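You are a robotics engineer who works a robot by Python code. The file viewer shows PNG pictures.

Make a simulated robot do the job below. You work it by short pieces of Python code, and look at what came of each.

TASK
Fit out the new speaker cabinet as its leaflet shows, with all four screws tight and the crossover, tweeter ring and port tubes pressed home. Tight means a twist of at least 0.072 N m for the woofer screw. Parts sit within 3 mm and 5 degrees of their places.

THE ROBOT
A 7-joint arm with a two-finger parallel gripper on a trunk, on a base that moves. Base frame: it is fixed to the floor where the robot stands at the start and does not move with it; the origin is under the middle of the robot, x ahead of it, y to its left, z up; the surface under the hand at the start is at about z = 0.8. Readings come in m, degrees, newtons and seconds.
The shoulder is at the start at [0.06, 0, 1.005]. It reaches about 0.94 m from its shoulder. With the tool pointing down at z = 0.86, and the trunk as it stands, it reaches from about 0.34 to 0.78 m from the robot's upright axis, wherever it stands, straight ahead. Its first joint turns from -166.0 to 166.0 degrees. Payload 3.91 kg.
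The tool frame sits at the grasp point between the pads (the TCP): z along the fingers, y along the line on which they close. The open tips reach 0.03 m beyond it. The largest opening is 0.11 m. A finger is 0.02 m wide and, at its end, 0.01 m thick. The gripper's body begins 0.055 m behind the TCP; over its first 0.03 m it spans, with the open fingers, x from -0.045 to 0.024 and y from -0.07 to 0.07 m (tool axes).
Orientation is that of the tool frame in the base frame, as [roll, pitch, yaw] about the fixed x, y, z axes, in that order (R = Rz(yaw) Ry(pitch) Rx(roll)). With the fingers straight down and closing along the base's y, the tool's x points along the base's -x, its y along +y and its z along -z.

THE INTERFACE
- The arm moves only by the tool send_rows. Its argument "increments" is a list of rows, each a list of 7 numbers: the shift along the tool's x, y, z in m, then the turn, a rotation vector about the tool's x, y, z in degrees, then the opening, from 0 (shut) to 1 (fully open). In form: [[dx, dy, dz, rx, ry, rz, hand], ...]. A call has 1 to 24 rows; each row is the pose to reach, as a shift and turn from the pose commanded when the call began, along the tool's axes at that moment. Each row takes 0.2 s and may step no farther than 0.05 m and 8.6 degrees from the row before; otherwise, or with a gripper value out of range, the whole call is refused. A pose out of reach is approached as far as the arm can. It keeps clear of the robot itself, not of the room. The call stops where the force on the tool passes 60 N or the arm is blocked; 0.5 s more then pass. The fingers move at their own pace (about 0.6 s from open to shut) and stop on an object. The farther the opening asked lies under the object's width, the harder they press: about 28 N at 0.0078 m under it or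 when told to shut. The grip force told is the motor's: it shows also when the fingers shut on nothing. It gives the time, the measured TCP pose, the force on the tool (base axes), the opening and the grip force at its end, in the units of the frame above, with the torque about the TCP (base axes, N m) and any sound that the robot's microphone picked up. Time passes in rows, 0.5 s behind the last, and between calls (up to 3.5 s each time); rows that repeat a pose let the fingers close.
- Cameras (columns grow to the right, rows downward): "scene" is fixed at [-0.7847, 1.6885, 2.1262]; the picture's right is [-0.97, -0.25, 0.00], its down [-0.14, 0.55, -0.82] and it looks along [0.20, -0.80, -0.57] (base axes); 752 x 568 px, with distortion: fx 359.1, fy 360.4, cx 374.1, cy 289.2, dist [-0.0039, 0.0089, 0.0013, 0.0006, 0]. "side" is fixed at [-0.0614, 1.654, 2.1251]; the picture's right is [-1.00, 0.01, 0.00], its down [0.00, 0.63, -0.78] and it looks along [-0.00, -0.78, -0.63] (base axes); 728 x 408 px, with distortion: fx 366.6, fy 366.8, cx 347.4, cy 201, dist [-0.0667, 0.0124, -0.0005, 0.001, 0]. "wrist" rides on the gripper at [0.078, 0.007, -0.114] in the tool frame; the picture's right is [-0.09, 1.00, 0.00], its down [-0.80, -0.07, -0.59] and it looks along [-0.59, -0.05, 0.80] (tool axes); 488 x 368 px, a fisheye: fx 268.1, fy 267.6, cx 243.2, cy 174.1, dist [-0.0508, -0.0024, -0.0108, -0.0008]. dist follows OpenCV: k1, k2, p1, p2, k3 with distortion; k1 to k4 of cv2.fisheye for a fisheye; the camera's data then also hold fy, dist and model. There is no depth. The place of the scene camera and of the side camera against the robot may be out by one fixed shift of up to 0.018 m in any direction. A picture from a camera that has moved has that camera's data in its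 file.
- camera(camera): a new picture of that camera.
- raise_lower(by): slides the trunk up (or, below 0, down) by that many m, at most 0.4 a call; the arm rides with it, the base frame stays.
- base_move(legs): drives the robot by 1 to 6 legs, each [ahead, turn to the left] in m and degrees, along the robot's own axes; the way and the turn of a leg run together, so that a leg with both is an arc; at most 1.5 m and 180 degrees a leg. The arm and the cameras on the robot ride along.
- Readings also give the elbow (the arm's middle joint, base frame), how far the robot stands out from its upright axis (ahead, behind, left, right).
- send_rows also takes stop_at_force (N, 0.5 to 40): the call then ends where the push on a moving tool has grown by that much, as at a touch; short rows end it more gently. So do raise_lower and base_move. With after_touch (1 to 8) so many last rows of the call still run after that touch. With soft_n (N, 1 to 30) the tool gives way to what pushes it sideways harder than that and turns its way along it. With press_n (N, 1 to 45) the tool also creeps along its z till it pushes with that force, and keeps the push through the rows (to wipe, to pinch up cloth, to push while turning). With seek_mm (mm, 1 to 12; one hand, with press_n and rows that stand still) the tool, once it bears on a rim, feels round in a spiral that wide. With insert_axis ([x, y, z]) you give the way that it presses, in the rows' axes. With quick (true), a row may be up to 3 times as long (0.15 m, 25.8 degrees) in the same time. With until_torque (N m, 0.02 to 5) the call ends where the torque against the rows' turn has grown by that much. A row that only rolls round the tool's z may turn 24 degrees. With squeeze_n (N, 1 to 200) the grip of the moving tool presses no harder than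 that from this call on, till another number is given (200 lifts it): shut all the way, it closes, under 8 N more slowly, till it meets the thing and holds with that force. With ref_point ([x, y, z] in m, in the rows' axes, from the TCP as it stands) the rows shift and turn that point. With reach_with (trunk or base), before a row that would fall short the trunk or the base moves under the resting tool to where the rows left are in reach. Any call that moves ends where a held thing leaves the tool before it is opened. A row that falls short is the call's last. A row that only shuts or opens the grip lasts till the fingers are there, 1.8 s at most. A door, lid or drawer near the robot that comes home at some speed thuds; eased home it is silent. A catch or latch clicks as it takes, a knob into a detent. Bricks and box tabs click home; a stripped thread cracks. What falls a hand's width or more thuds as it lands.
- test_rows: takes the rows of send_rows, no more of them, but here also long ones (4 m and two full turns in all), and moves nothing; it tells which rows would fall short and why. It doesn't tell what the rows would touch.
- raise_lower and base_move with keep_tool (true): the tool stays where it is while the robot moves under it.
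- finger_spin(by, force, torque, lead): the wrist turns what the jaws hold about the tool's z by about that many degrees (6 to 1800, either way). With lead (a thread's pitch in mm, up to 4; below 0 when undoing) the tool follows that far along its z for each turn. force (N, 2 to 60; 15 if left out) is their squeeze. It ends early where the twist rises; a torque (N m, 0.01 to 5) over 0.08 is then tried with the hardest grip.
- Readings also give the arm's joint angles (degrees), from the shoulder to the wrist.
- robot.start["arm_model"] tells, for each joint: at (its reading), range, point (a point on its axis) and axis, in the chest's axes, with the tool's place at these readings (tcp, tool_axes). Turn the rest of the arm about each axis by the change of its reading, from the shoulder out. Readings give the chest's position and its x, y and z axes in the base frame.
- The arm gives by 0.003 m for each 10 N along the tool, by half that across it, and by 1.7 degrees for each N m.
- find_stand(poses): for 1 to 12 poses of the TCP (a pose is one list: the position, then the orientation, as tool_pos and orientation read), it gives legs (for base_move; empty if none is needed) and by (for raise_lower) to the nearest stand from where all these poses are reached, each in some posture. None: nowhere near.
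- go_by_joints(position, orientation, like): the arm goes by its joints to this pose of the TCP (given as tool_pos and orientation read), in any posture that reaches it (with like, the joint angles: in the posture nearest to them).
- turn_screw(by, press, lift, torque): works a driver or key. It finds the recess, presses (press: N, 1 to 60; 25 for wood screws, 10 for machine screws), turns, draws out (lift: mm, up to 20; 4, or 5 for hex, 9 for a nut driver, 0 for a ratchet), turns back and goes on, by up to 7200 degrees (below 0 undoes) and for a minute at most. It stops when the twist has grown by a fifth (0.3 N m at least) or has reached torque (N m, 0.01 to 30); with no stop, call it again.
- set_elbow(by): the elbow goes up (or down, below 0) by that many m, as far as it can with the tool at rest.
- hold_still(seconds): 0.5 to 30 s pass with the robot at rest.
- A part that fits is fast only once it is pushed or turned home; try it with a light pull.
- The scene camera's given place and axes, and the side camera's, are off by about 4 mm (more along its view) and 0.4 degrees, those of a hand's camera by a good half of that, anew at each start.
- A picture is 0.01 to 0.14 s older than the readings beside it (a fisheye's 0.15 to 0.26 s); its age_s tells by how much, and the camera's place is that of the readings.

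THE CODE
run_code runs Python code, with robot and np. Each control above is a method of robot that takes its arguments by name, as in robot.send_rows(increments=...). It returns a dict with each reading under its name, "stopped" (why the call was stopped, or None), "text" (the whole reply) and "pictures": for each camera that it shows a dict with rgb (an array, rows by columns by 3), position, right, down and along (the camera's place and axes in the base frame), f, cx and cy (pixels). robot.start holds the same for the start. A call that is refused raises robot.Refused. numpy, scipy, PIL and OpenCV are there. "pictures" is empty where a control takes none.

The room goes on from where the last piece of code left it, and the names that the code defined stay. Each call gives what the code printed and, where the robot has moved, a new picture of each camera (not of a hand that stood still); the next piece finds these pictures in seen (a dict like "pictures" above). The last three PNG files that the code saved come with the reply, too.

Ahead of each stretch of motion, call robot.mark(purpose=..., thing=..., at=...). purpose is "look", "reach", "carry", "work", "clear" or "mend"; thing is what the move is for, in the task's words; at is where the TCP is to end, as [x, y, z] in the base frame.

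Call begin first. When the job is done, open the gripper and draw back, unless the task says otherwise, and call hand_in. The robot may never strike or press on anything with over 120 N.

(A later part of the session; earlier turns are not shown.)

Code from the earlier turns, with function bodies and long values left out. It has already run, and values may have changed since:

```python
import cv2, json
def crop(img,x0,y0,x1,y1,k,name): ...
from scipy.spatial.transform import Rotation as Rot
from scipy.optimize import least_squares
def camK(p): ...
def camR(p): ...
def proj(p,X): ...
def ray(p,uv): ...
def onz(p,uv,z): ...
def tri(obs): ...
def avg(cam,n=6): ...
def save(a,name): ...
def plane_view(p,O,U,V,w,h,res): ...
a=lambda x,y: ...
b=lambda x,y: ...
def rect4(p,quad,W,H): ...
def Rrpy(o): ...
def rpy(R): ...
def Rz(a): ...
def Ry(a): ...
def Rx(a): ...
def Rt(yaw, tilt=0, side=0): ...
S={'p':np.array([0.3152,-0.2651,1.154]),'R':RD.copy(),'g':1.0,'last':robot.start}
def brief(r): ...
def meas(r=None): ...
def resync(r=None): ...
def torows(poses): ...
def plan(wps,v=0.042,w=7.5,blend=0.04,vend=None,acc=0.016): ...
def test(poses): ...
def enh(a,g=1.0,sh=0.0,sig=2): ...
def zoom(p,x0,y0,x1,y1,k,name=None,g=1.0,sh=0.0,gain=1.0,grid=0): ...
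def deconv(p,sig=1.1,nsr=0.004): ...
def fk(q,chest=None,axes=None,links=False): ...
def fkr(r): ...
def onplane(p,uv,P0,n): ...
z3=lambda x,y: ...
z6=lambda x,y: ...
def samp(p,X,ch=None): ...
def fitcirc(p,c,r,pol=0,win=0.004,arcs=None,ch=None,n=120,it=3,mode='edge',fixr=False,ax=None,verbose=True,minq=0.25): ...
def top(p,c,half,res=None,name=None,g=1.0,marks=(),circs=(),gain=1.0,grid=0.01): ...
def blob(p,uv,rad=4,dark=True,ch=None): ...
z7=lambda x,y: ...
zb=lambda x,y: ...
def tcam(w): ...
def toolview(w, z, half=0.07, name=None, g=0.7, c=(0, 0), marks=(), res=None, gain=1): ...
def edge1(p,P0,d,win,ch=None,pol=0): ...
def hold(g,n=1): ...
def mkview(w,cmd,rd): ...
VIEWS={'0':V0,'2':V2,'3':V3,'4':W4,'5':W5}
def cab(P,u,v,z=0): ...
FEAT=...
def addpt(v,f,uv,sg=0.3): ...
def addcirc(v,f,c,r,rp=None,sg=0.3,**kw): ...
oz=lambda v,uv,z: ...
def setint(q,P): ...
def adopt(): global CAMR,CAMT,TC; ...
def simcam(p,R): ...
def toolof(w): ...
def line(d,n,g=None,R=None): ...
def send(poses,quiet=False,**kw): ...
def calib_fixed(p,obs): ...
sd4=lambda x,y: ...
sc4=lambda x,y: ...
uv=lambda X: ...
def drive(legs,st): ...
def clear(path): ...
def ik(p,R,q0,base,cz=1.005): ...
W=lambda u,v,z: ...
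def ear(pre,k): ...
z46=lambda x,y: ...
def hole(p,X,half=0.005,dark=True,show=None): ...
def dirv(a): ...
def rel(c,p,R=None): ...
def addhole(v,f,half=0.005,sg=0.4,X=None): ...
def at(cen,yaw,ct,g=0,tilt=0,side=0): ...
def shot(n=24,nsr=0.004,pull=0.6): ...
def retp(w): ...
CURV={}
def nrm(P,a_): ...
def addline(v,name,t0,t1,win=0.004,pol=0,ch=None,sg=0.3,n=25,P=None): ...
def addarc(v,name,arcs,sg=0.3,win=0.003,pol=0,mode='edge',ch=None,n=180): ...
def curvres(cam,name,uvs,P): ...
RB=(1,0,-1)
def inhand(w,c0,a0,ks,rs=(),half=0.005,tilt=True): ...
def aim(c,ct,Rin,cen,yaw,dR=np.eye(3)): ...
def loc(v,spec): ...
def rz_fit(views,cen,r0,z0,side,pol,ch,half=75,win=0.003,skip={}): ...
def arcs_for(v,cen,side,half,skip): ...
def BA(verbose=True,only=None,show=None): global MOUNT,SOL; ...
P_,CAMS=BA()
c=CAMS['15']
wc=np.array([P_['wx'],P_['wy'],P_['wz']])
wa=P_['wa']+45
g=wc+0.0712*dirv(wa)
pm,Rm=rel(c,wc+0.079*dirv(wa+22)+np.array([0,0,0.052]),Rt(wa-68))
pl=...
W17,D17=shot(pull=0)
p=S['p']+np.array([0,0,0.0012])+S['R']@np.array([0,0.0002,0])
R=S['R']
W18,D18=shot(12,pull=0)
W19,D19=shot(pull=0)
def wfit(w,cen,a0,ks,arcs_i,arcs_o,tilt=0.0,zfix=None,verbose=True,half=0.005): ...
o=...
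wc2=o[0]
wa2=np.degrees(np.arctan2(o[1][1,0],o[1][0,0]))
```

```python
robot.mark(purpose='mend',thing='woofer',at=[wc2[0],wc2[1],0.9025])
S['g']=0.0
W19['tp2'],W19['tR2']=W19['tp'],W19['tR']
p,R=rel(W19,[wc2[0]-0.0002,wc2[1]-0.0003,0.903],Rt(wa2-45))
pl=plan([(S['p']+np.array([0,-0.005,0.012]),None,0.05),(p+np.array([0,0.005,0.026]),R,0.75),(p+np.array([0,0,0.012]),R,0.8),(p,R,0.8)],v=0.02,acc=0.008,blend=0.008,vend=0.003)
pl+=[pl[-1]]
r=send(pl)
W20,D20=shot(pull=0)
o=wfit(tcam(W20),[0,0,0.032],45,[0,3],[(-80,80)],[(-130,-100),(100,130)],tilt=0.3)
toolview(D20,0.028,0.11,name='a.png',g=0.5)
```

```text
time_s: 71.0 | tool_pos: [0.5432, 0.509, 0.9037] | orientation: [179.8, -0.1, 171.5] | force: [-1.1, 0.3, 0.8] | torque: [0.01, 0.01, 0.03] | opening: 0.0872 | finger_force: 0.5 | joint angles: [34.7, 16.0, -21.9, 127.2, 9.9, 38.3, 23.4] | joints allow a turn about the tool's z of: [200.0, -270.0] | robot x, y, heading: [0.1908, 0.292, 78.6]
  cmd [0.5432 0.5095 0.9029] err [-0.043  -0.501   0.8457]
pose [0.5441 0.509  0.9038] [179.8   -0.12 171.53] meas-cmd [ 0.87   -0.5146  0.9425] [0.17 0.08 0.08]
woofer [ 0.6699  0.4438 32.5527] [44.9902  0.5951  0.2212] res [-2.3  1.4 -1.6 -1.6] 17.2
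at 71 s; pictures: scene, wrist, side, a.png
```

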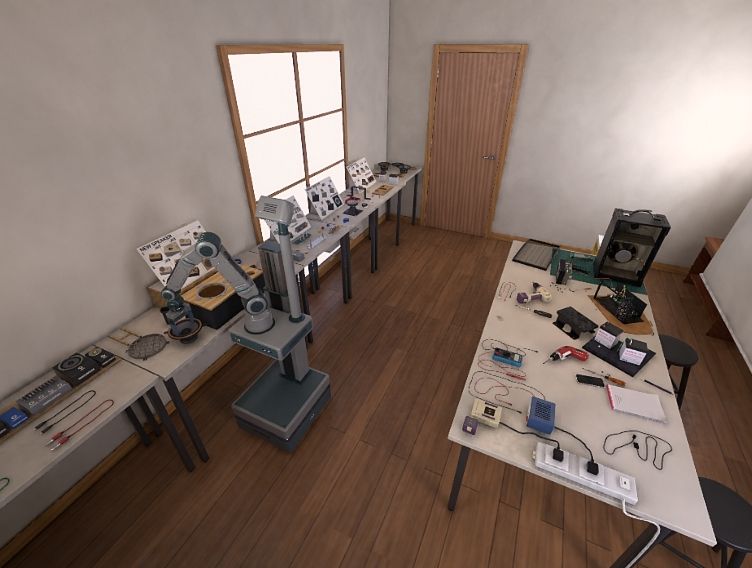

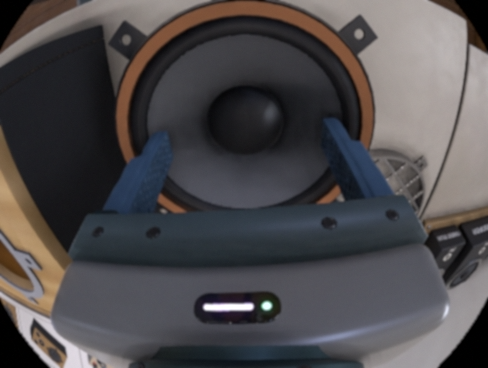

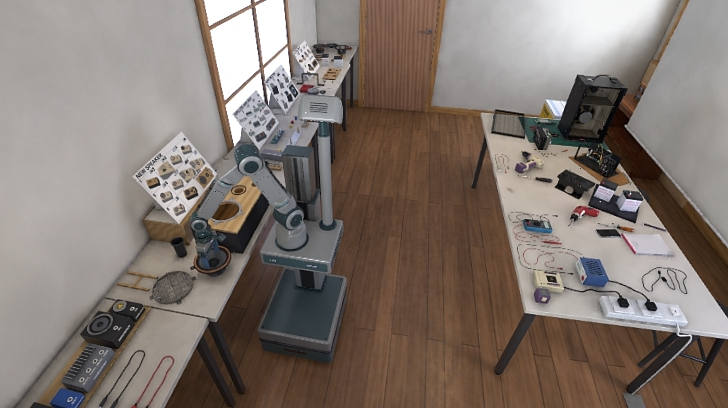

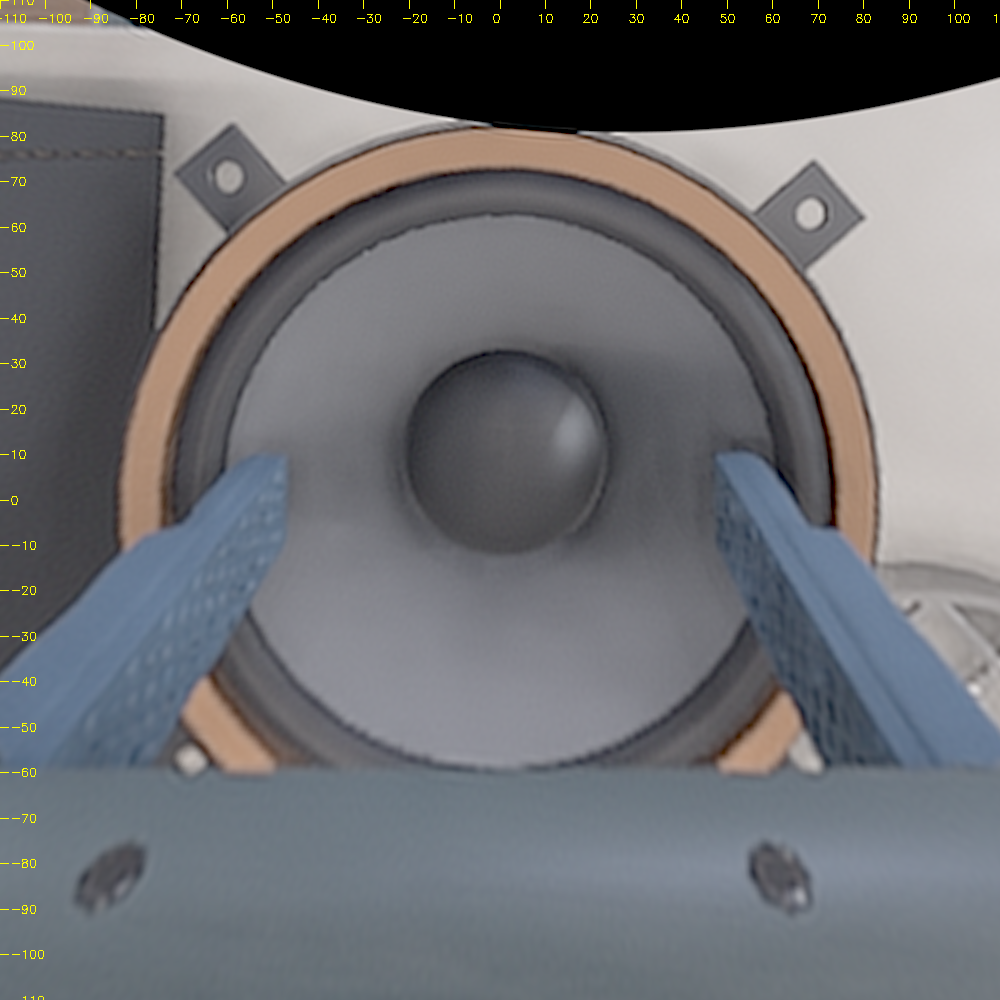

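```python
p=S['p']+np.array([0,0,-0.0012]); R=S['R']
r=send([(p,R,0.8),(p,R,1.0),(p,R,1.0),(p,R,1.0),(p,R,1.0)])
W21,D21=shot(pull=0)
o21=wfit(tcam(W21),[0,0,0.031],48.5,[0,3],[(-80,80)],[(-125,-105),(105,125)],tilt=0.5)
toolview(D21,0.028,0.11,name='a.png',g=0.5)
```

```text
time_s: 76.9 | tool_pos: [0.5432, 0.5091, 0.9039] | orientation: [179.8, -0.1, 171.4] | force: [-0.8, 0.2, 3.0] | mean force: [-0.28, 0.23, 3.06] | torque: [0.04, 0.03, -0.05] | opening: 0.1027 | finger_force: 0.0 | joint angles: [34.7, 16.0, -21.9, 127.2, 9.9, 38.3, 23.4] | joints allow a turn about the tool's z of: [200.0, -270.0] | robot x, y, heading: [0.1908, 0.292, 78.6]
  cmd [0.5432 0.5095 0.9017] err [-0.043  -0.401   2.2457]
pose [0.5441 0.5091 0.904 ] [179.8   -0.11 171.47] meas-cmd [ 0.8865 -0.436   2.3562] [0.17 0.07 0.02]
woofer [ 0.4837 -0.0183 33.1338] [48.6839  0.4532 -0.1286] res [-0.4 -0.2 -0.6 -0.9] 8.4
at 87 s; pictures: scene, wrist, side, a.png
```

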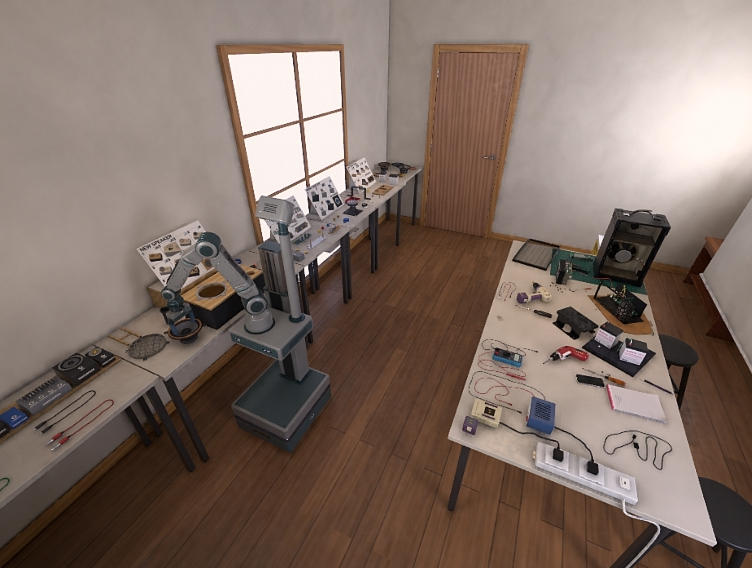

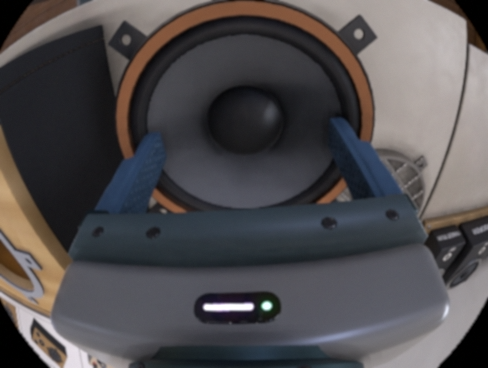

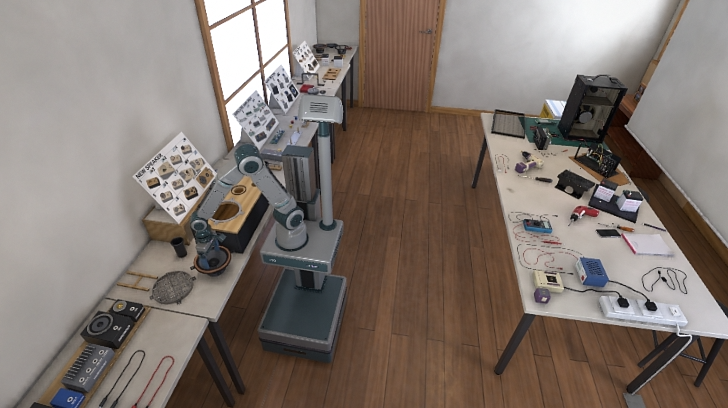

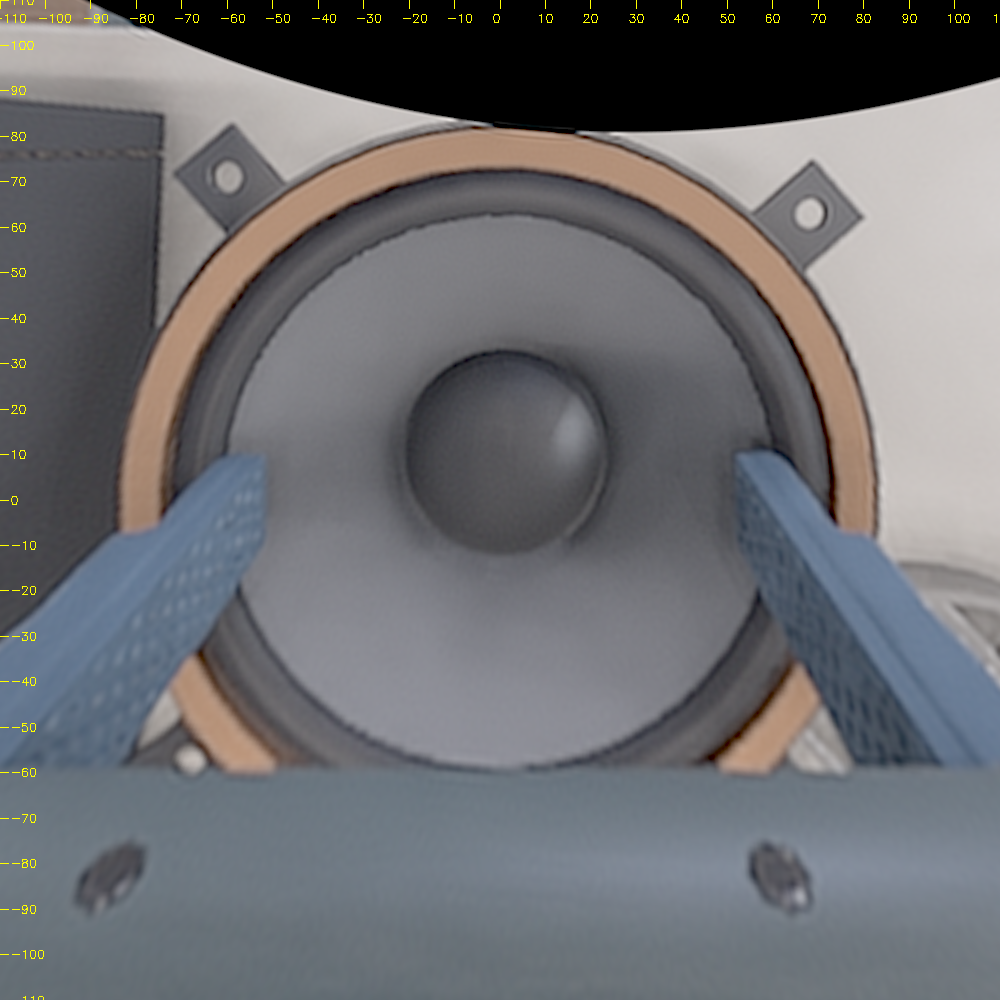

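```python
p=S['p'].copy(); R=S['R']
r=send(line([0,0,0.008],5)+[(p+np.array([0,0,0.008]),R,1.0)]*1)
W22,D22=shot(3,pull=0)
o22=wfit(tcam(W22),[0,0,0.033],48.5,[0,3],[(-80,80)],[(-125,-105),(105,125)],tilt=0.5)
```

```text
time_s: 90.6 | tool_pos: [0.5441, 0.5085, 0.9076] | orientation: [179.8, -0.1, 171.5] | force: [0.0, 0.0, -12.2] | torque: [-0.01, -0.02, 0.0] | opening: 0.1028 | finger_force: 0.1 | joint angles: [34.5, 15.5, -22.1, 127.1, 9.5, 38.9, 23.8] | joints allow a turn about the tool's z of: [200.0, -270.0] | robot x, y, heading: [0.1908, 0.292, 78.6]
  cmd [0.5432 0.5095 0.9097] err [ 0.857  -1.001  -2.0543]
pose [0.5445 0.5093 0.9079] [179.83  -0.13 171.5 ] meas-cmd [ 1.2271 -0.2069 -1.7221] [0.14 0.09 0.05]
woofer [ 0.4825 -0.037  32.6159] [48.5393 -0.1567 -0.5239] res [ 0.7 -0.5 -0.3 -0.2] 3.1
at 92 s; pictures: scene, wrist, side
```

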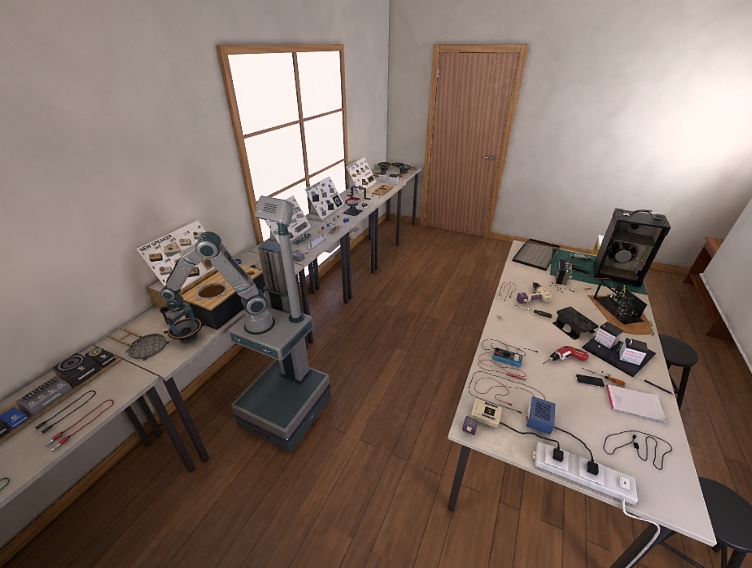

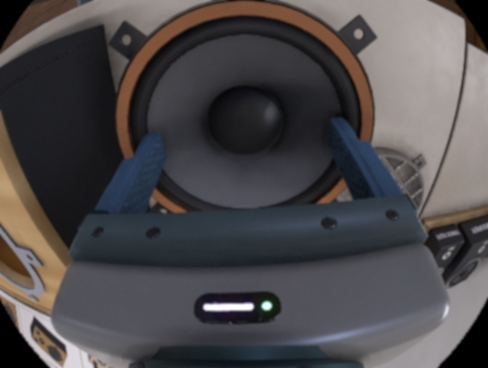

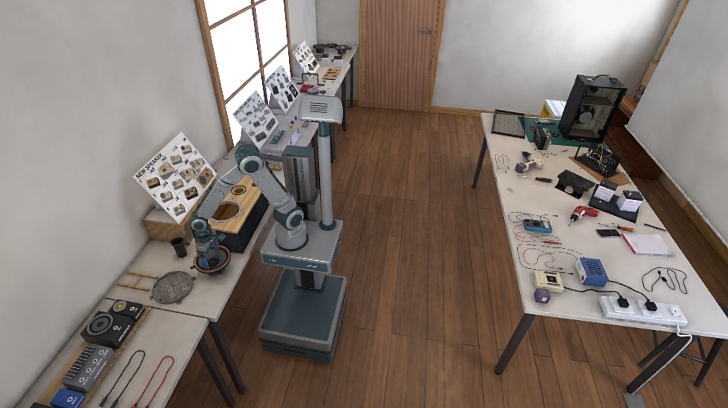

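```python
r=robot.hold_still(seconds=2.0); S['last']=r; brief(r)
W23,D23=shot(4,pull=0)
def shift(a,b,box):
    x0,y0,x1,y1=box; A=a['rgb'].mean(2).astype(np.float32); B=b['rgb'].mean(2).astype(np.float32)
    M=np.float32([[1,0,x0],[0,1,y0]]); _,M=cv2.findTransformECC(A[y0:y1,x0:x1],B,M,cv2.MOTION_TRANSLATION,(3,100,1e-6),None,3); return (M[:,2]-[x0,y0]).round(2)
BX=[(116,70,150,125),(340,70,374,120),(200,3,290,45),(205,85,290,155)]
for a_,b_ in ((W21,W22),(W22,W23)): print([shift(a_,b_,bx).tolist() for bx in BX])
```

```text
time_s: 96.2 | tool_pos: [0.5441, 0.5087, 0.9073] | orientation: [179.8, -0.1, 171.5] | force: [-0.6, 0.7, -11.0] | mean force: [0.06, 0.27, -11.15] | torque: [0.01, -0.01, 0.0] | opening: 0.1028 | finger_force: 0.1 | joint angles: [34.5, 15.5, -22.1, 127.1, 9.6, 38.9, 23.8] | robot x, y, heading: [0.1908, 0.292, 78.6]
pose [0.5445 0.5094 0.9077] [179.83  -0.13 171.5 ] meas-cmd [ 1.2249 -0.1037 -1.9239] [0.14 0.1  0.05]
[[0.21, -0.23], [-0.23, -0.25], [0.02, 0.08], [0.07, 0.05]]
[[0.21, -0.18], [-0.2, -0.24], [-0.01, 0.02], [0.0, 0.04]]
at 98 s; pictures: scene, wrist, side
```

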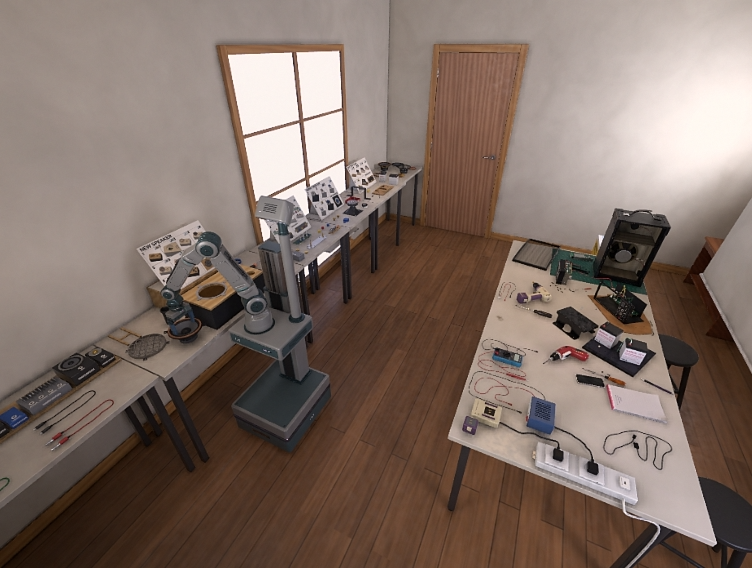

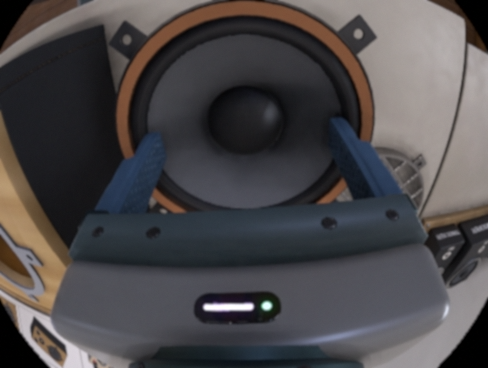

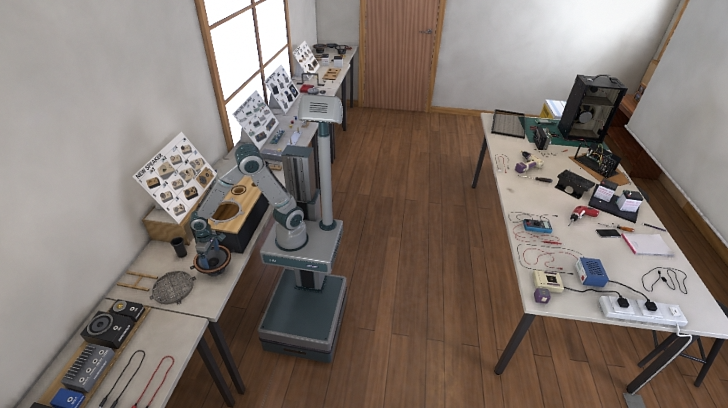

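```python
p=S['p'].copy(); R=S['R']; zs=[(0.907,1),(0.9045,1),(0.903,1),(0.9024,0.86),(0.9016,0.86),(0.9010,1),(0.9008,1),(0.9010,1),(0.9012,1)]
r=send([(np.array([p[0],p[1],z]),R,g_) for z,g_ in zs])
if 0.1015<r['opening']<0.1035 and r['force'][2]>1:
    Cc=FEAT['C'](P_); yw=-8.5+46.3; R2=Rz(46.3)@R; q=np.array([Cc[0]-0.0003,Cc[1]+0.0002,1.008])
    robot.mark(purpose='carry',thing='woofer',at=[Cc[0],Cc[1],0.988])
    pl=plan([([p[0],p[1]+0.004,1.092],Rz(8)@R,1),([q[0],q[1],1.092],R2,1),(q,R2,1)],v=0.038,acc=0.009,blend=0.03,vend=0.004)
    pl+=[(q-np.array([0,0,0.0003]),R2,1),(q-np.array([0,0,0.0006]),R2,1)]; print(len(pl))
    r=send(pl)
    W24,D24=shot(3,pull=0); VIEWS['24']=W24
    zoom(D24,0,0,488,230,3,'a.png',g=0.7)
    top(D24,Cc,0.17,name='b.png',g=0.7,marks=[FEAT[k](P_) for k in ('S1','S2','S3','S4')],grid=0.02)
    print([shift(W21,W24,bx).tolist() for bx in BX[2:]])
```

```text
time_s: 107.3 | tool_pos: [0.5437, 0.5097, 0.903] | orientation: [-179.8, 0.0, 171.5] | force: [-1.3, 1.5, 3.3] | torque: [-0.39, -0.03, -0.02] | opening: 0.1023 | finger_force: 0.0 | joint angles: [34.3, 16.2, -22.0, 127.1, 9.5, 38.4, 24.0] | joints allow a turn about the tool's z of: [200.0, -270.0] | robot x, y, heading: [0.1908, 0.292, 78.6]
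  cmd [0.5432 0.5095 0.9012] err [0.457 0.199 1.8  ]
20
time_s: 111.7 | tool_pos: [0.5347, 0.2583, 1.0044] | orientation: [179.8, 0.2, -142.4] | force: [-0.4, 0.1, -11.0] | torque: [0.01, -0.01, 0.0] | opening: 0.1023 | finger_force: 0.1 | joint angles: [44.0, 0.8, -50.7, 125.4, 1.0, 54.1, -54.3] | joints allow a turn about the tool's z of: [220.0, -110.0] | robot x, y, heading: [0.1908, 0.292, 78.6]
  cmd [0.5334 0.2589 1.0074] err [ 1.3195 -0.5819 -3.    ]
pose [0.5346 0.2581 1.0044] [ 179.83    0.18 -142.41] meas-cmd [ 1.1894 -0.7463 -3.0022] [ 0.22 -0.08 -0.16]
[[0.87, 1.8], [-0.94, 15.48]]
at 113 s; pictures: scene, wrist, side, a.png, b.png
```

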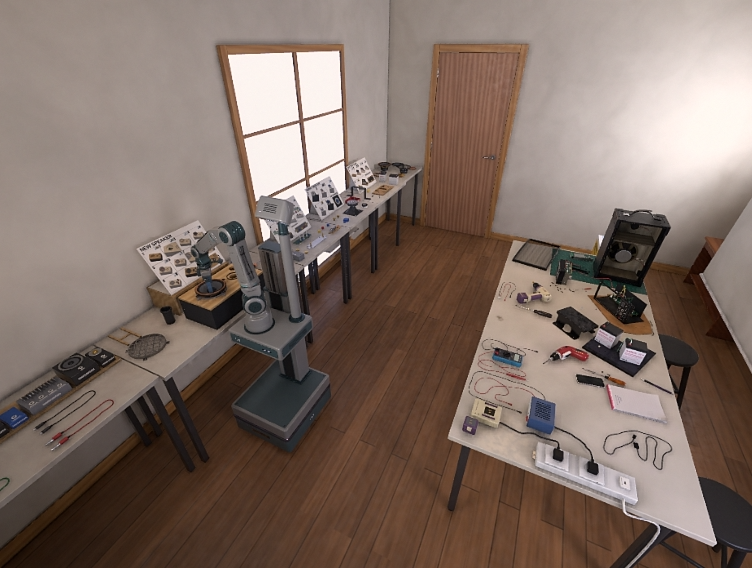

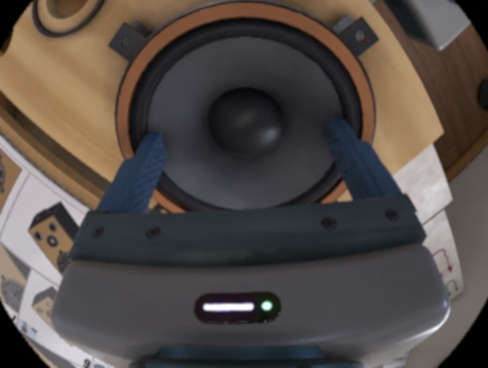

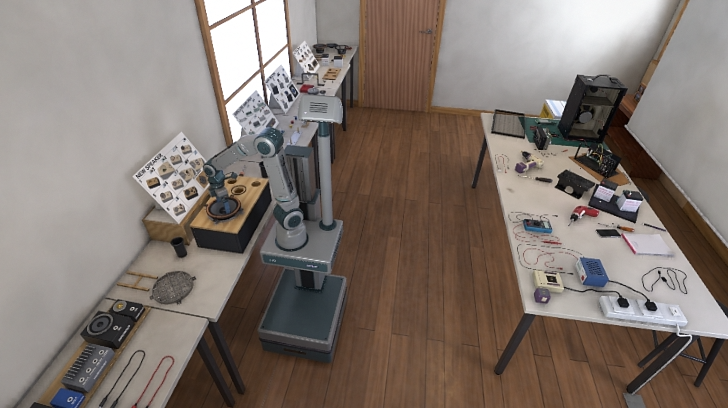

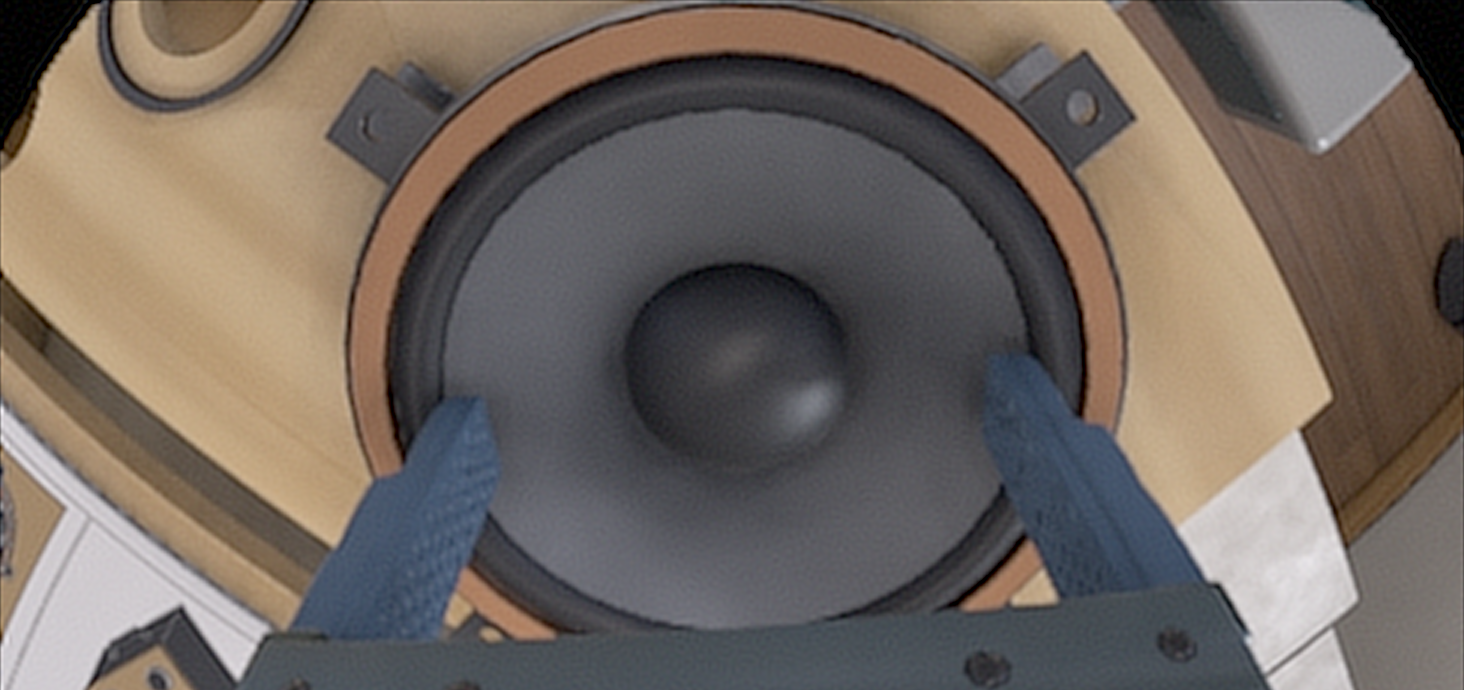

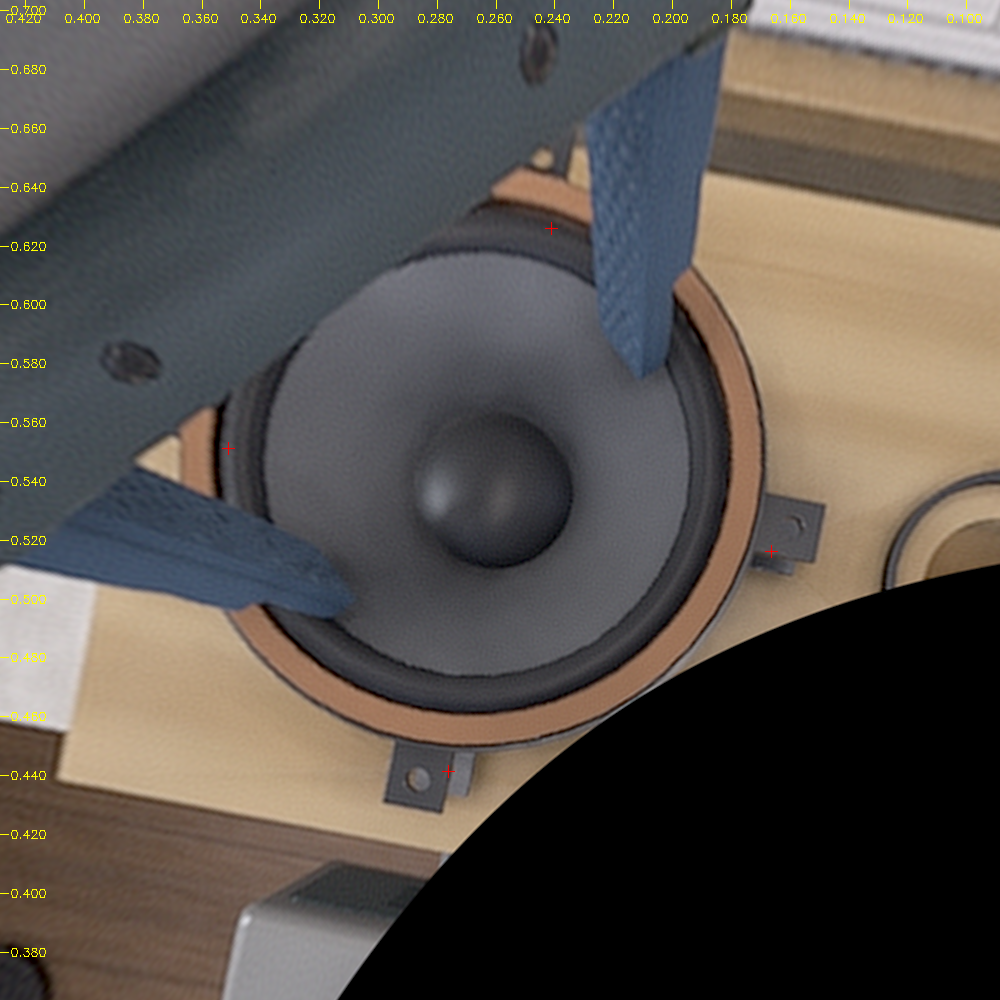

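```python
def locate(v,lines,arcs=(),pts=(),P=None,ps=1.0,it=2,verbose=True):
    """camera pose of one view against the known cabinet"""
    P=P or SOL; w=VIEWS[v]; x=np.zeros(6)
    def cam(d):
        R=Rot.from_rotvec(d[3:],degrees=True).as_matrix()@w['tR']; p=w['tp']+d[:3]; q=dict(w); q.update({k:a_ for k,a_ in simcam(p,R).items() if k!='rgb'}); q['tp2']=p; q['tR2']=R; return q
    for i in range(it):
        c_=cam(x); ob=[]
        for name,t0,t1,sg in lines:
            _,X0,nn=CURV[name](P); td=np.array([-nn[1],nn[0],0]); E=np.array([edge1(c_,X0+t*td,nn,0.005 if i==0 else 0.002,RB,-1) for t in np.linspace(t0,t1,20)]); d=(E-X0)@nn; t=(E-X0)@td
            so=least_squares(lambda y:(d-y[0]-y[1]*t)*1000,[np.median(d),0],loss='cauchy',f_scale=0.3,x_scale=[.001,.01]); ob.append((name,proj(c_,E[np.abs(so.fun)<0.7]),sg))
        for name,ar,sg,mode,pol in arcs:
            _,cc,r_=CURV[name](P); c2,r2,Pp=fitcirc(c_,cc,r_,pol=pol,win=0.004,arcs=ar,fixr=True,mode=mode,n=120,verbose=False); ob.append((name,proj(c_,Pp[np.abs(np.linalg.norm((Pp-c2)[:,:2],axis=1)-r2)<0.0007]),sg))
        f=lambda d:np.r_[np.concatenate([curvres(cam(d),n_,u,P)/sg/np.sqrt(max(1,len(u)/3)) for n_,u,sg in ob]+[(proj(cam(d),X)[0]-u)/sg for X,u,sg in pts]),d[:3]/0.0007/ps,d[3:]/0.12/ps]
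        x=least_squares(f,x,x_scale=[.001]*3+[.1]*3).x
    c_=cam(x); CAMS[v]=c_
    if verbose: print('loc',(x[:3]*1000).round(2),x[3:].round(2),[(n_,len(u),round(float(curvres(c_,n_,u,P).mean()),2)) for n_,u,sg in ob],[(proj(c_,X)[0]-u).round(1) for X,u,sg in pts])
    return c_
c=locate('24',[('near',-0.122,-0.03,0.3),('left',0.06,0.118,0.3),('far',-0.14,-0.06,0.5)],[('twr',[(5,90)],0.4,'dark',0)])
o=wfit(tcam(W24),[-0.0005,0,0.0325],48.6,[0,3],[(-80,80)],[(-125,-105),(105,125)],tilt=0.6,half=0.0045)
o0=wfit(tcam(W24),[-0.0005,0,0.0325],48.6,[0],[(-80,80)],[(-125,-105),(105,125)],tilt=0.6,half=0.0045)
for oo in (o,o0):
    ww=c['tp2']+c['tR2']@oo[0]; wR=c['tR2']@oo[1]; print((ww-FEAT['C'](P_))*1000,(np.degrees(np.arctan2(wR[1,0],wR[0,0]))-P_['ca']+45)%90-45,wR[:,2])
toolview(D24,0.0325,0.1,name='a.png',g=0.5,marks=[o0[0]+o0[1]@(P_['rb']*dirv(90*k)) for k in range(4)])
```

```text
loc [-0.7  -0.71  0.51] [ 0.02  0.06 -0.  ] [('near', 19, 0.0), ('left', 19, -0.04), ('far', 20, 0.17), ('twr', 27, 0.13)] []
woofer [ 0.1927  0.6829 32.2745] [49.9808  2.2676 -1.7214] res [-1.6  2.8 -1.5  0.4] 41.8
woofer [-0.1663  0.3624 31.4937] [49.1931  2.0304 -0.2015] res [-1.2  0.9] 30.0
[-0.3897 -0.68   21.9095] -1.5761166107265296 [ 0.0476 -0.0084 -0.9988]
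[ 0.0906 -0.7185 22.6899] -0.769624083762352 [ 0.0241 -0.0213 -0.9995]
at 113 s; pictures: a.png
```

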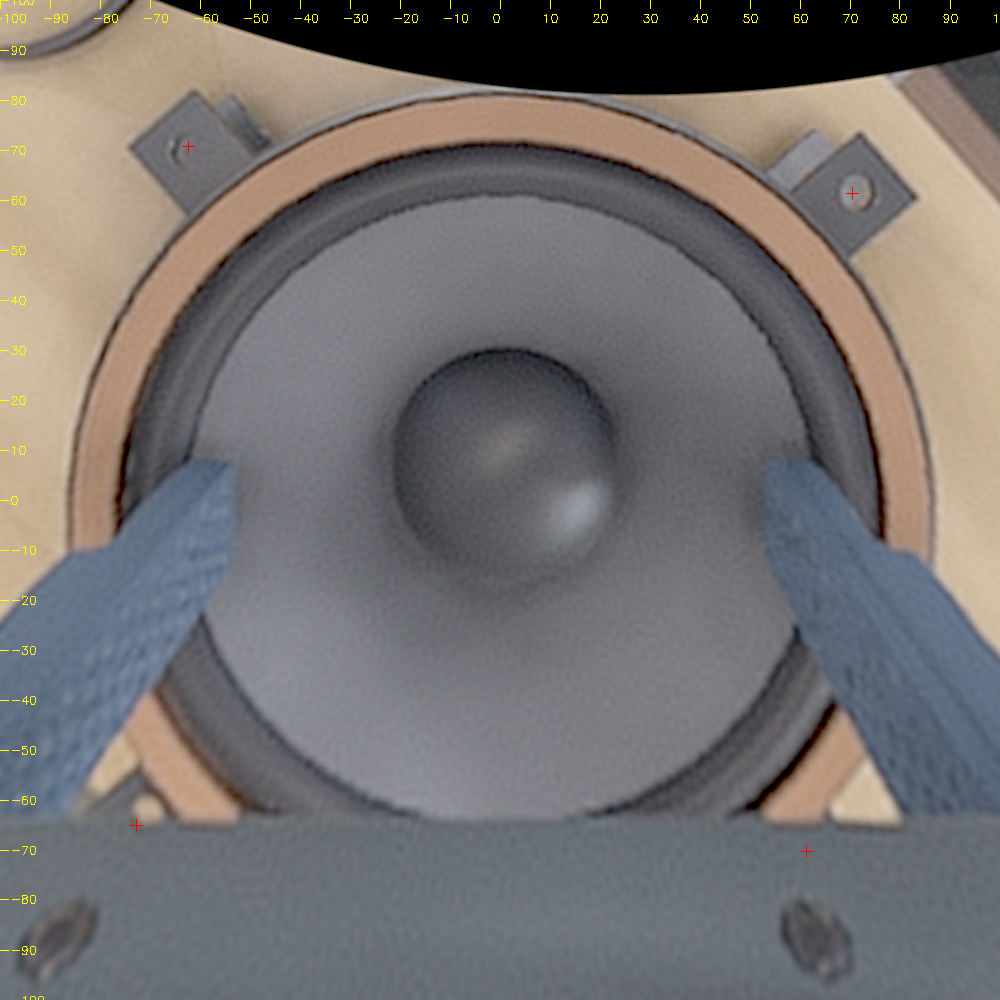

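```python
def edgefit(w,cen,a0,segs,circs,holes=(),tilt=0.5,zs=0.003,it=3,win=0.0025,free={},verbose=True):
    """rigid fit of a part. segs: (k,kind,lo,hi,pol,ch) on ear k, kind in end/s+/s-; circs: (r,dz,arcs,pol,ch). dims in DIM"""
    up=1 if w['position'][2]>cen[2] else -1; x=np.r_[cen,a0,0,0,[DIM[k] for k in free]]; fk_=list(free)
    def pose(x): return x[:3],Rot.from_rotvec([x[4],x[5],0],degrees=True).as_matrix()@Rz(x[3])
    def dims(x): d=dict(DIM); d.update(zip(fk_,x[6:])); return d
    def sg_geom(k,kind,d):
        e=dirv(90*k); t=dirv(90*k+90)
        return (e*d['re'],e,t) if kind=='end' else ((t*d['hw'],t,e) if kind=='s+' else (-t*d['hw'],-t,e))
    for i in range(it):
        c_,R_=pose(x); d=dims(x); ob=[]; wn=win if i==0 else 0.0015
        for k,kind,lo,hi,pol,ch in segs:
            P0,n_,t_=sg_geom(k,kind,d); E=np.array([edge1(w,c_+R_@(P0+s_*t_),R_@n_,wn,ch,pol) for s_ in np.linspace(lo,hi,8)]); ob.append(('s',k,kind,proj(w,E)))
        for r_,dz,arcs,pol,ch in circs:
            an=np.concatenate([np.arange(lo,hi,3.) for lo,hi in arcs])-x[3]
            E=np.array([edge1(w,c_+R_@(d[r_]*dirv(a_)+np.array([0,0,d[dz]*up])),R_@dirv(a_),wn,ch,pol) for a_ in an]); ob.append(('c',r_,dz,proj(w,E)))
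        def f(x):
            c_,R_=pose(x); d=dims(x); res=[]
            for ty,a_,b_,u in ob:
                if ty=='s': P0,n_,t_=sg_geom(a_,b_,d); X=(onplane(w,u,c_,R_[:,2])-c_)@R_; res+=list((X-P0)@n_/0.00015/np.sqrt(len(u)))
                else: cc=c_+R_[:,2]*d[b_]*up; res+=list((np.linalg.norm(onplane(w,u,cc,R_[:,2])-cc,axis=1)-d[a_])/0.0002/np.sqrt(len(u)/4))
            for k,u,s_ in holes: res+=list((proj(w,c_+R_@(SOL['rb']*dirv(90*k)))[0]-u)/s_)
            return np.array(res+[x[4]/(tilt+1e-2),x[5]/(tilt+1e-2),(x[2]-cen[2])/zs]+[(x[6+j]-DIM[k])/free[k] for j,k in enumerate(fk_)])
        so=least_squares(f,x,x_scale=[.001]*3+[.3]*3+[.001]*len(fk_),loss='soft_l1',f_scale=1.0); x=so.x
    if verbose: print('fit',(x[:3]*1000).round(2),x[3:6].round(2),dict(zip(fk_,(x[6:]*1000).round(2))),'cost',round(so.cost,1))
    return pose(x)
DIM={'re':0.102,'hw':0.008,'wri':P_['wri'],'wro':P_['wro'],'wdz':P_['wt']-P_['wz'],'0':0.0}
ES=lambda k,kinds,pol=1,ch=None:[(k,kd,*((-0.005,0.005) if kd=='end' else (0.089,0.099)),pol,ch) for kd in kinds]
WC=[('wri','wdz',[(-75,75)],1,RB),('wro','wdz',[(-88,-60),(60,85)],-1,RB)]
q=tcam(W21); H=[(k,proj(q,hole(q,np.array([0.0005,0,0.033])+0.094*dirv(48.6+90*k),0.0045))[0],0.3) for k in (0,3)]
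edgefit(q,np.array([0.0005,0,0.033]),48.6,ES(0,['end','s+','s-'])+ES(3,['end','s+','s-']),WC[:1],H,free={'re':0.002,'hw':0.002,'wri':0.0005,'wdz':0.001},tilt=0.2,zs=0.0007)
q=tcam(W24)
for t_ in (0.2,0.6): 
    o=edgefit(q,np.array([-0.0005,0.0004,0.0318]),48.6,ES(0,['end','s+'])+ES(3,['end','s-']),WC[:1],tilt=t_,free={'re':0.0003,'hw':0.0003})
    ww=c['tp2']+c['tR2']@o[0]; wR=c['tR2']@o[1]; print((ww-FEAT['C'](P_))*1000,(np.degrees(np.arctan2(wR[1,0],wR[0,0]))-P_['ca']+45)%90-45,wR[:,2])
```

```text
fit [ 0.35 -0.05 33.1 ] [48.62  0.06 -0.01] {'re': np.float64(102.85), 'hw': np.float64(9.09), 'wri': np.float64(72.98), 'wdz': np.float64(7.67)} cost 1.5
fit [-0.33  0.41 30.69] [48.6  -0.03  0.05] {'re': np.float64(102.27), 'hw': np.float64(8.71)} cost 4.2
[ 0.1909 -0.5869 23.4952] -0.1852846819631111 [-0.0015  0.0045 -1.    ]
fit [-0.28  0.37 30.9 ] [48.59 -0.14  0.42] {'re': np.float64(102.17), 'hw': np.float64(8.67)} cost 3.8
[ 0.1734 -0.6435 23.2841] -0.17303313305723123 [-0.0076  0.0022 -1.    ]
at 113 s; pictures: none, as the robot has not moved
```

```python
DIM.update({'re':0.10285,'hw':0.00909,'wri':0.07298,'wdz':0.00767})
p=S['p']+np.array([0,0.0006,-0.0165]); R=Rz(0.18)@S['R']
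pl=[(np.array([p[0],p[1],p[2]+dz]),R,1) for dz in (0.0135,0.009,0.005,0.002,0.0008,0.0003,0)]
r=send(pl)
W25,D25=shot(4,pull=0); VIEWS['25']=W25
c=locate('25',[('near',-0.122,-0.03,0.3),('left',0.065,0.118,0.3),('far',-0.14,-0.06,0.5)],[('twr',[(5,85)],0.4,'dark',0)])
o=edgefit(tcam(W25),np.array([-0.0003,0.0004,0.032]),48.6,ES(0,['end','s+'])+ES(3,['end','s-']),WC[:1],tilt=0.4)
ww=c['tp2']+c['tR2']@o[0]; wR=c['tR2']@o[1]; print((ww-FEAT['C'](P_))*1000,(np.degrees(np.arctan2(wR[1,0],wR[0,0]))-P_['ca']+45)%90-45,wR[:,2])
d=deconv(c,nsr=0.01)
save(np.hstack([top(d,FEAT[k](P_),0.015,res=0.00005,g=0.6,marks=[FEAT[k](P_)],grid=0.005) for k in ('S4','S1')]),'a.png')
```

```text
time_s: 116.9 | tool_pos: [0.5338, 0.2577, 0.9884] | orientation: [179.9, 0.1, -141.8] | force: [0.3, 0.1, -9.8] | torque: [0.02, -0.01, -0.02] | opening: 0.1023 | finger_force: 0.2 | joint angles: [44.7, 3.2, -50.9, 126.8, 3.4, 51.3, -57.2] | joints allow a turn about the tool's z of: [300.0, -110.0] | robot x, y, heading: [0.1908, 0.292, 78.6]
  cmd [0.5334 0.2595 0.9909] err [ 0.4195 -1.7819 -2.5   ]
pose [0.5339 0.258  0.9879] [ 179.85    0.09 -141.84] meas-cmd [ 0.4959 -1.441  -3.001 ] [ 0.15 -0.02  0.24]
loc [ 0.34 -0.68  0.61] [ 0.03  0.02 -0.08] [('near', 20, 0.07), ('left', 20, -0.07), ('far', 20, 0.19), ('twr', 27, 0.14)] []
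fit [-0.61  0.33 31.74] [48.55 -0.18  0.1 ] {} cost 1.2
[ 0.7849 -0.5621  6.044 ] 0.3707113507339841 [-0.004  0.005 -1.   ]
at 119 s; pictures: scene, wrist, side, a.png
```

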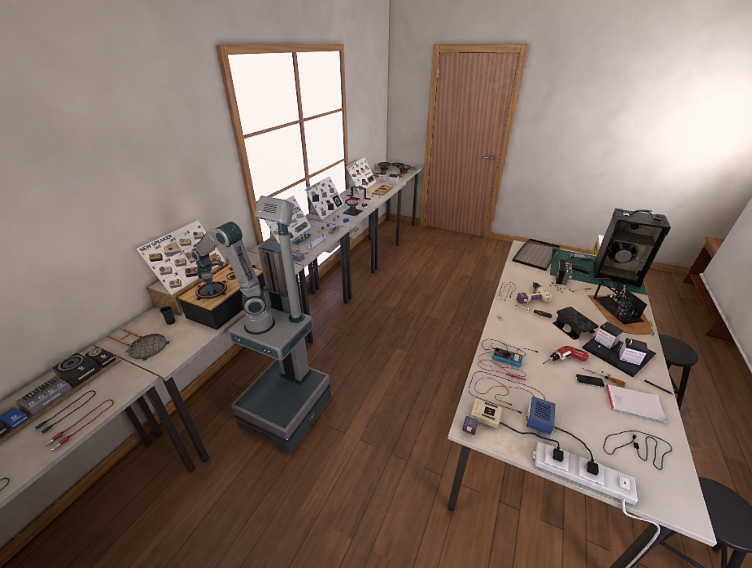

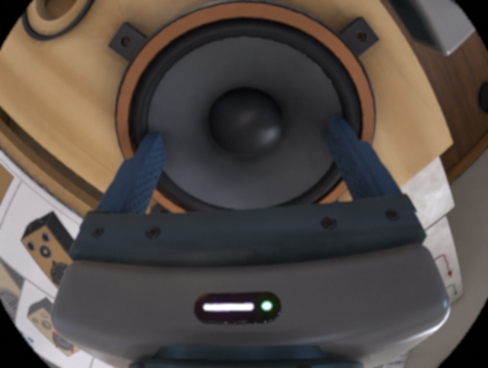

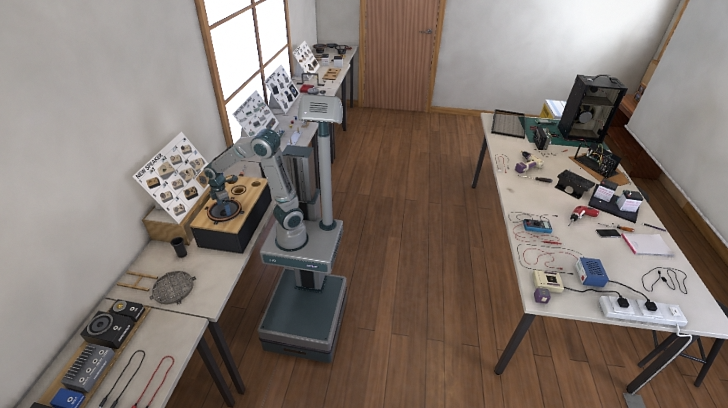

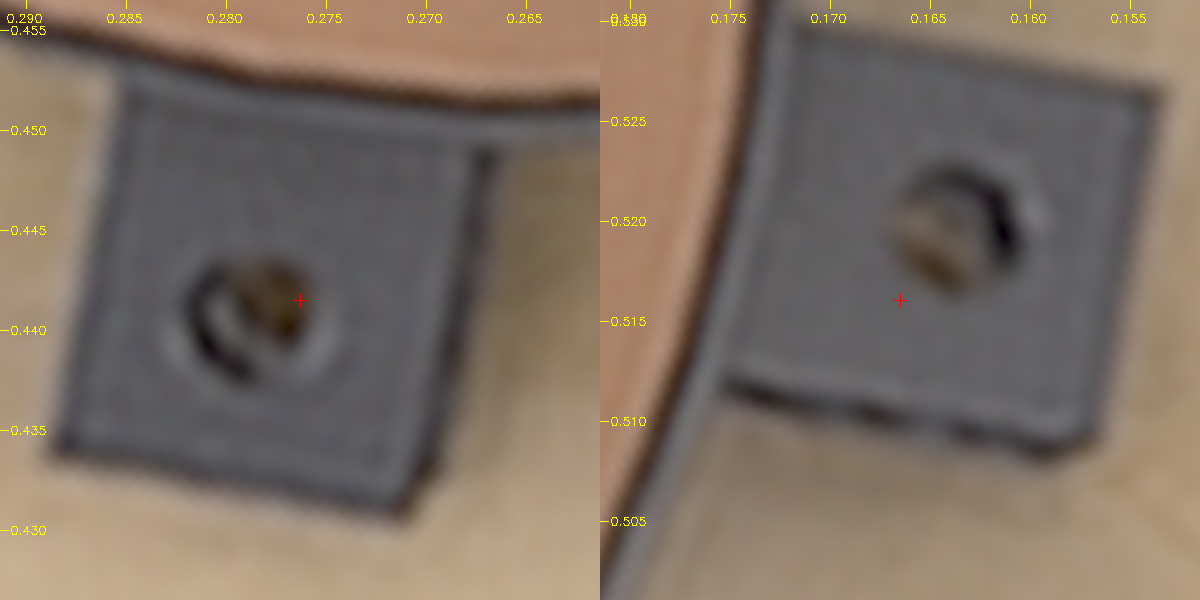

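```python
p=S['p']+np.array([-0.0005,0.0005,0]); R=Rz(-0.3)@S['R']
pl=[(p+np.array([0,0,dz]),R,1) for dz in (0.0002,0,-0.001,-0.0025,-0.004,-0.005,-0.0052)]
r=send(pl)
W26,D26=shot(6,pull=0); VIEWS['26']=W26
c=locate('26',[('near',-0.122,-0.03,0.3),('left',0.065,0.118,0.3),('far',-0.14,-0.06,0.5)],[('twr',[(5,85)],0.4,'dark',0)])
o=edgefit(tcam(W26),np.array([-0.0003,0.0004,0.032]),48.6,ES(0,['end','s+'])+ES(3,['end','s-']),WC[:1],tilt=0.4)
ww=c['tp2']+c['tR2']@o[0]; wR=c['tR2']@o[1]; print((ww-FEAT['C'](P_))*1000,(np.degrees(np.arctan2(wR[1,0],wR[0,0]))-P_['ca']+45)%90-45,wR[:,2])
d=deconv(c,nsr=0.01)
save(np.hstack([top(d,FEAT[k](P_),0.015,res=0.00005,g=0.6,marks=[FEAT[k](P_)],grid=0.005) for k in ('S4','S1')]),'a.png')
```

```text
time_s: 122.3 | tool_pos: [0.5331, 0.2591, 0.9863] | orientation: [-179.7, 0.4, -142.4] | force: [0.6, -1.2, 2.0] | torque: [-0.12, -0.23, 0.01] | opening: 0.1023 | finger_force: 0.0 | joint angles: [44.5, 2.9, -50.8, 127.3, 3.1, 50.5, -56.3] | joints allow a turn about the tool's z of: [300.0, -110.0] | robot x, y, heading: [0.1908, 0.2919, 78.6]
  cmd [0.5329 0.26   0.9857] err [ 0.2195 -0.8819  0.6   ]
pose [0.5337 0.2588 0.9864] [-179.66    0.36 -142.43] meas-cmd [ 0.7933 -1.1358  0.6777] [-0.07 -0.53 -0.06]
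loc [ 0.01 -0.42  1.09] [0.05 0.04 0.  ] [('near', 20, 0.02), ('left', 20, -0.06), ('far', 20, 0.17), ('twr', 27, 0.09)] []
fit [-0.6   0.36 31.92] [48.58 -0.14  0.15] {} cost 1.2
[0.5146 0.3947 4.8217] -0.18728135935575096 [ 0.0042  0.0003 -1.    ]
at 125 s; pictures: scene, wrist, side, a.png
```

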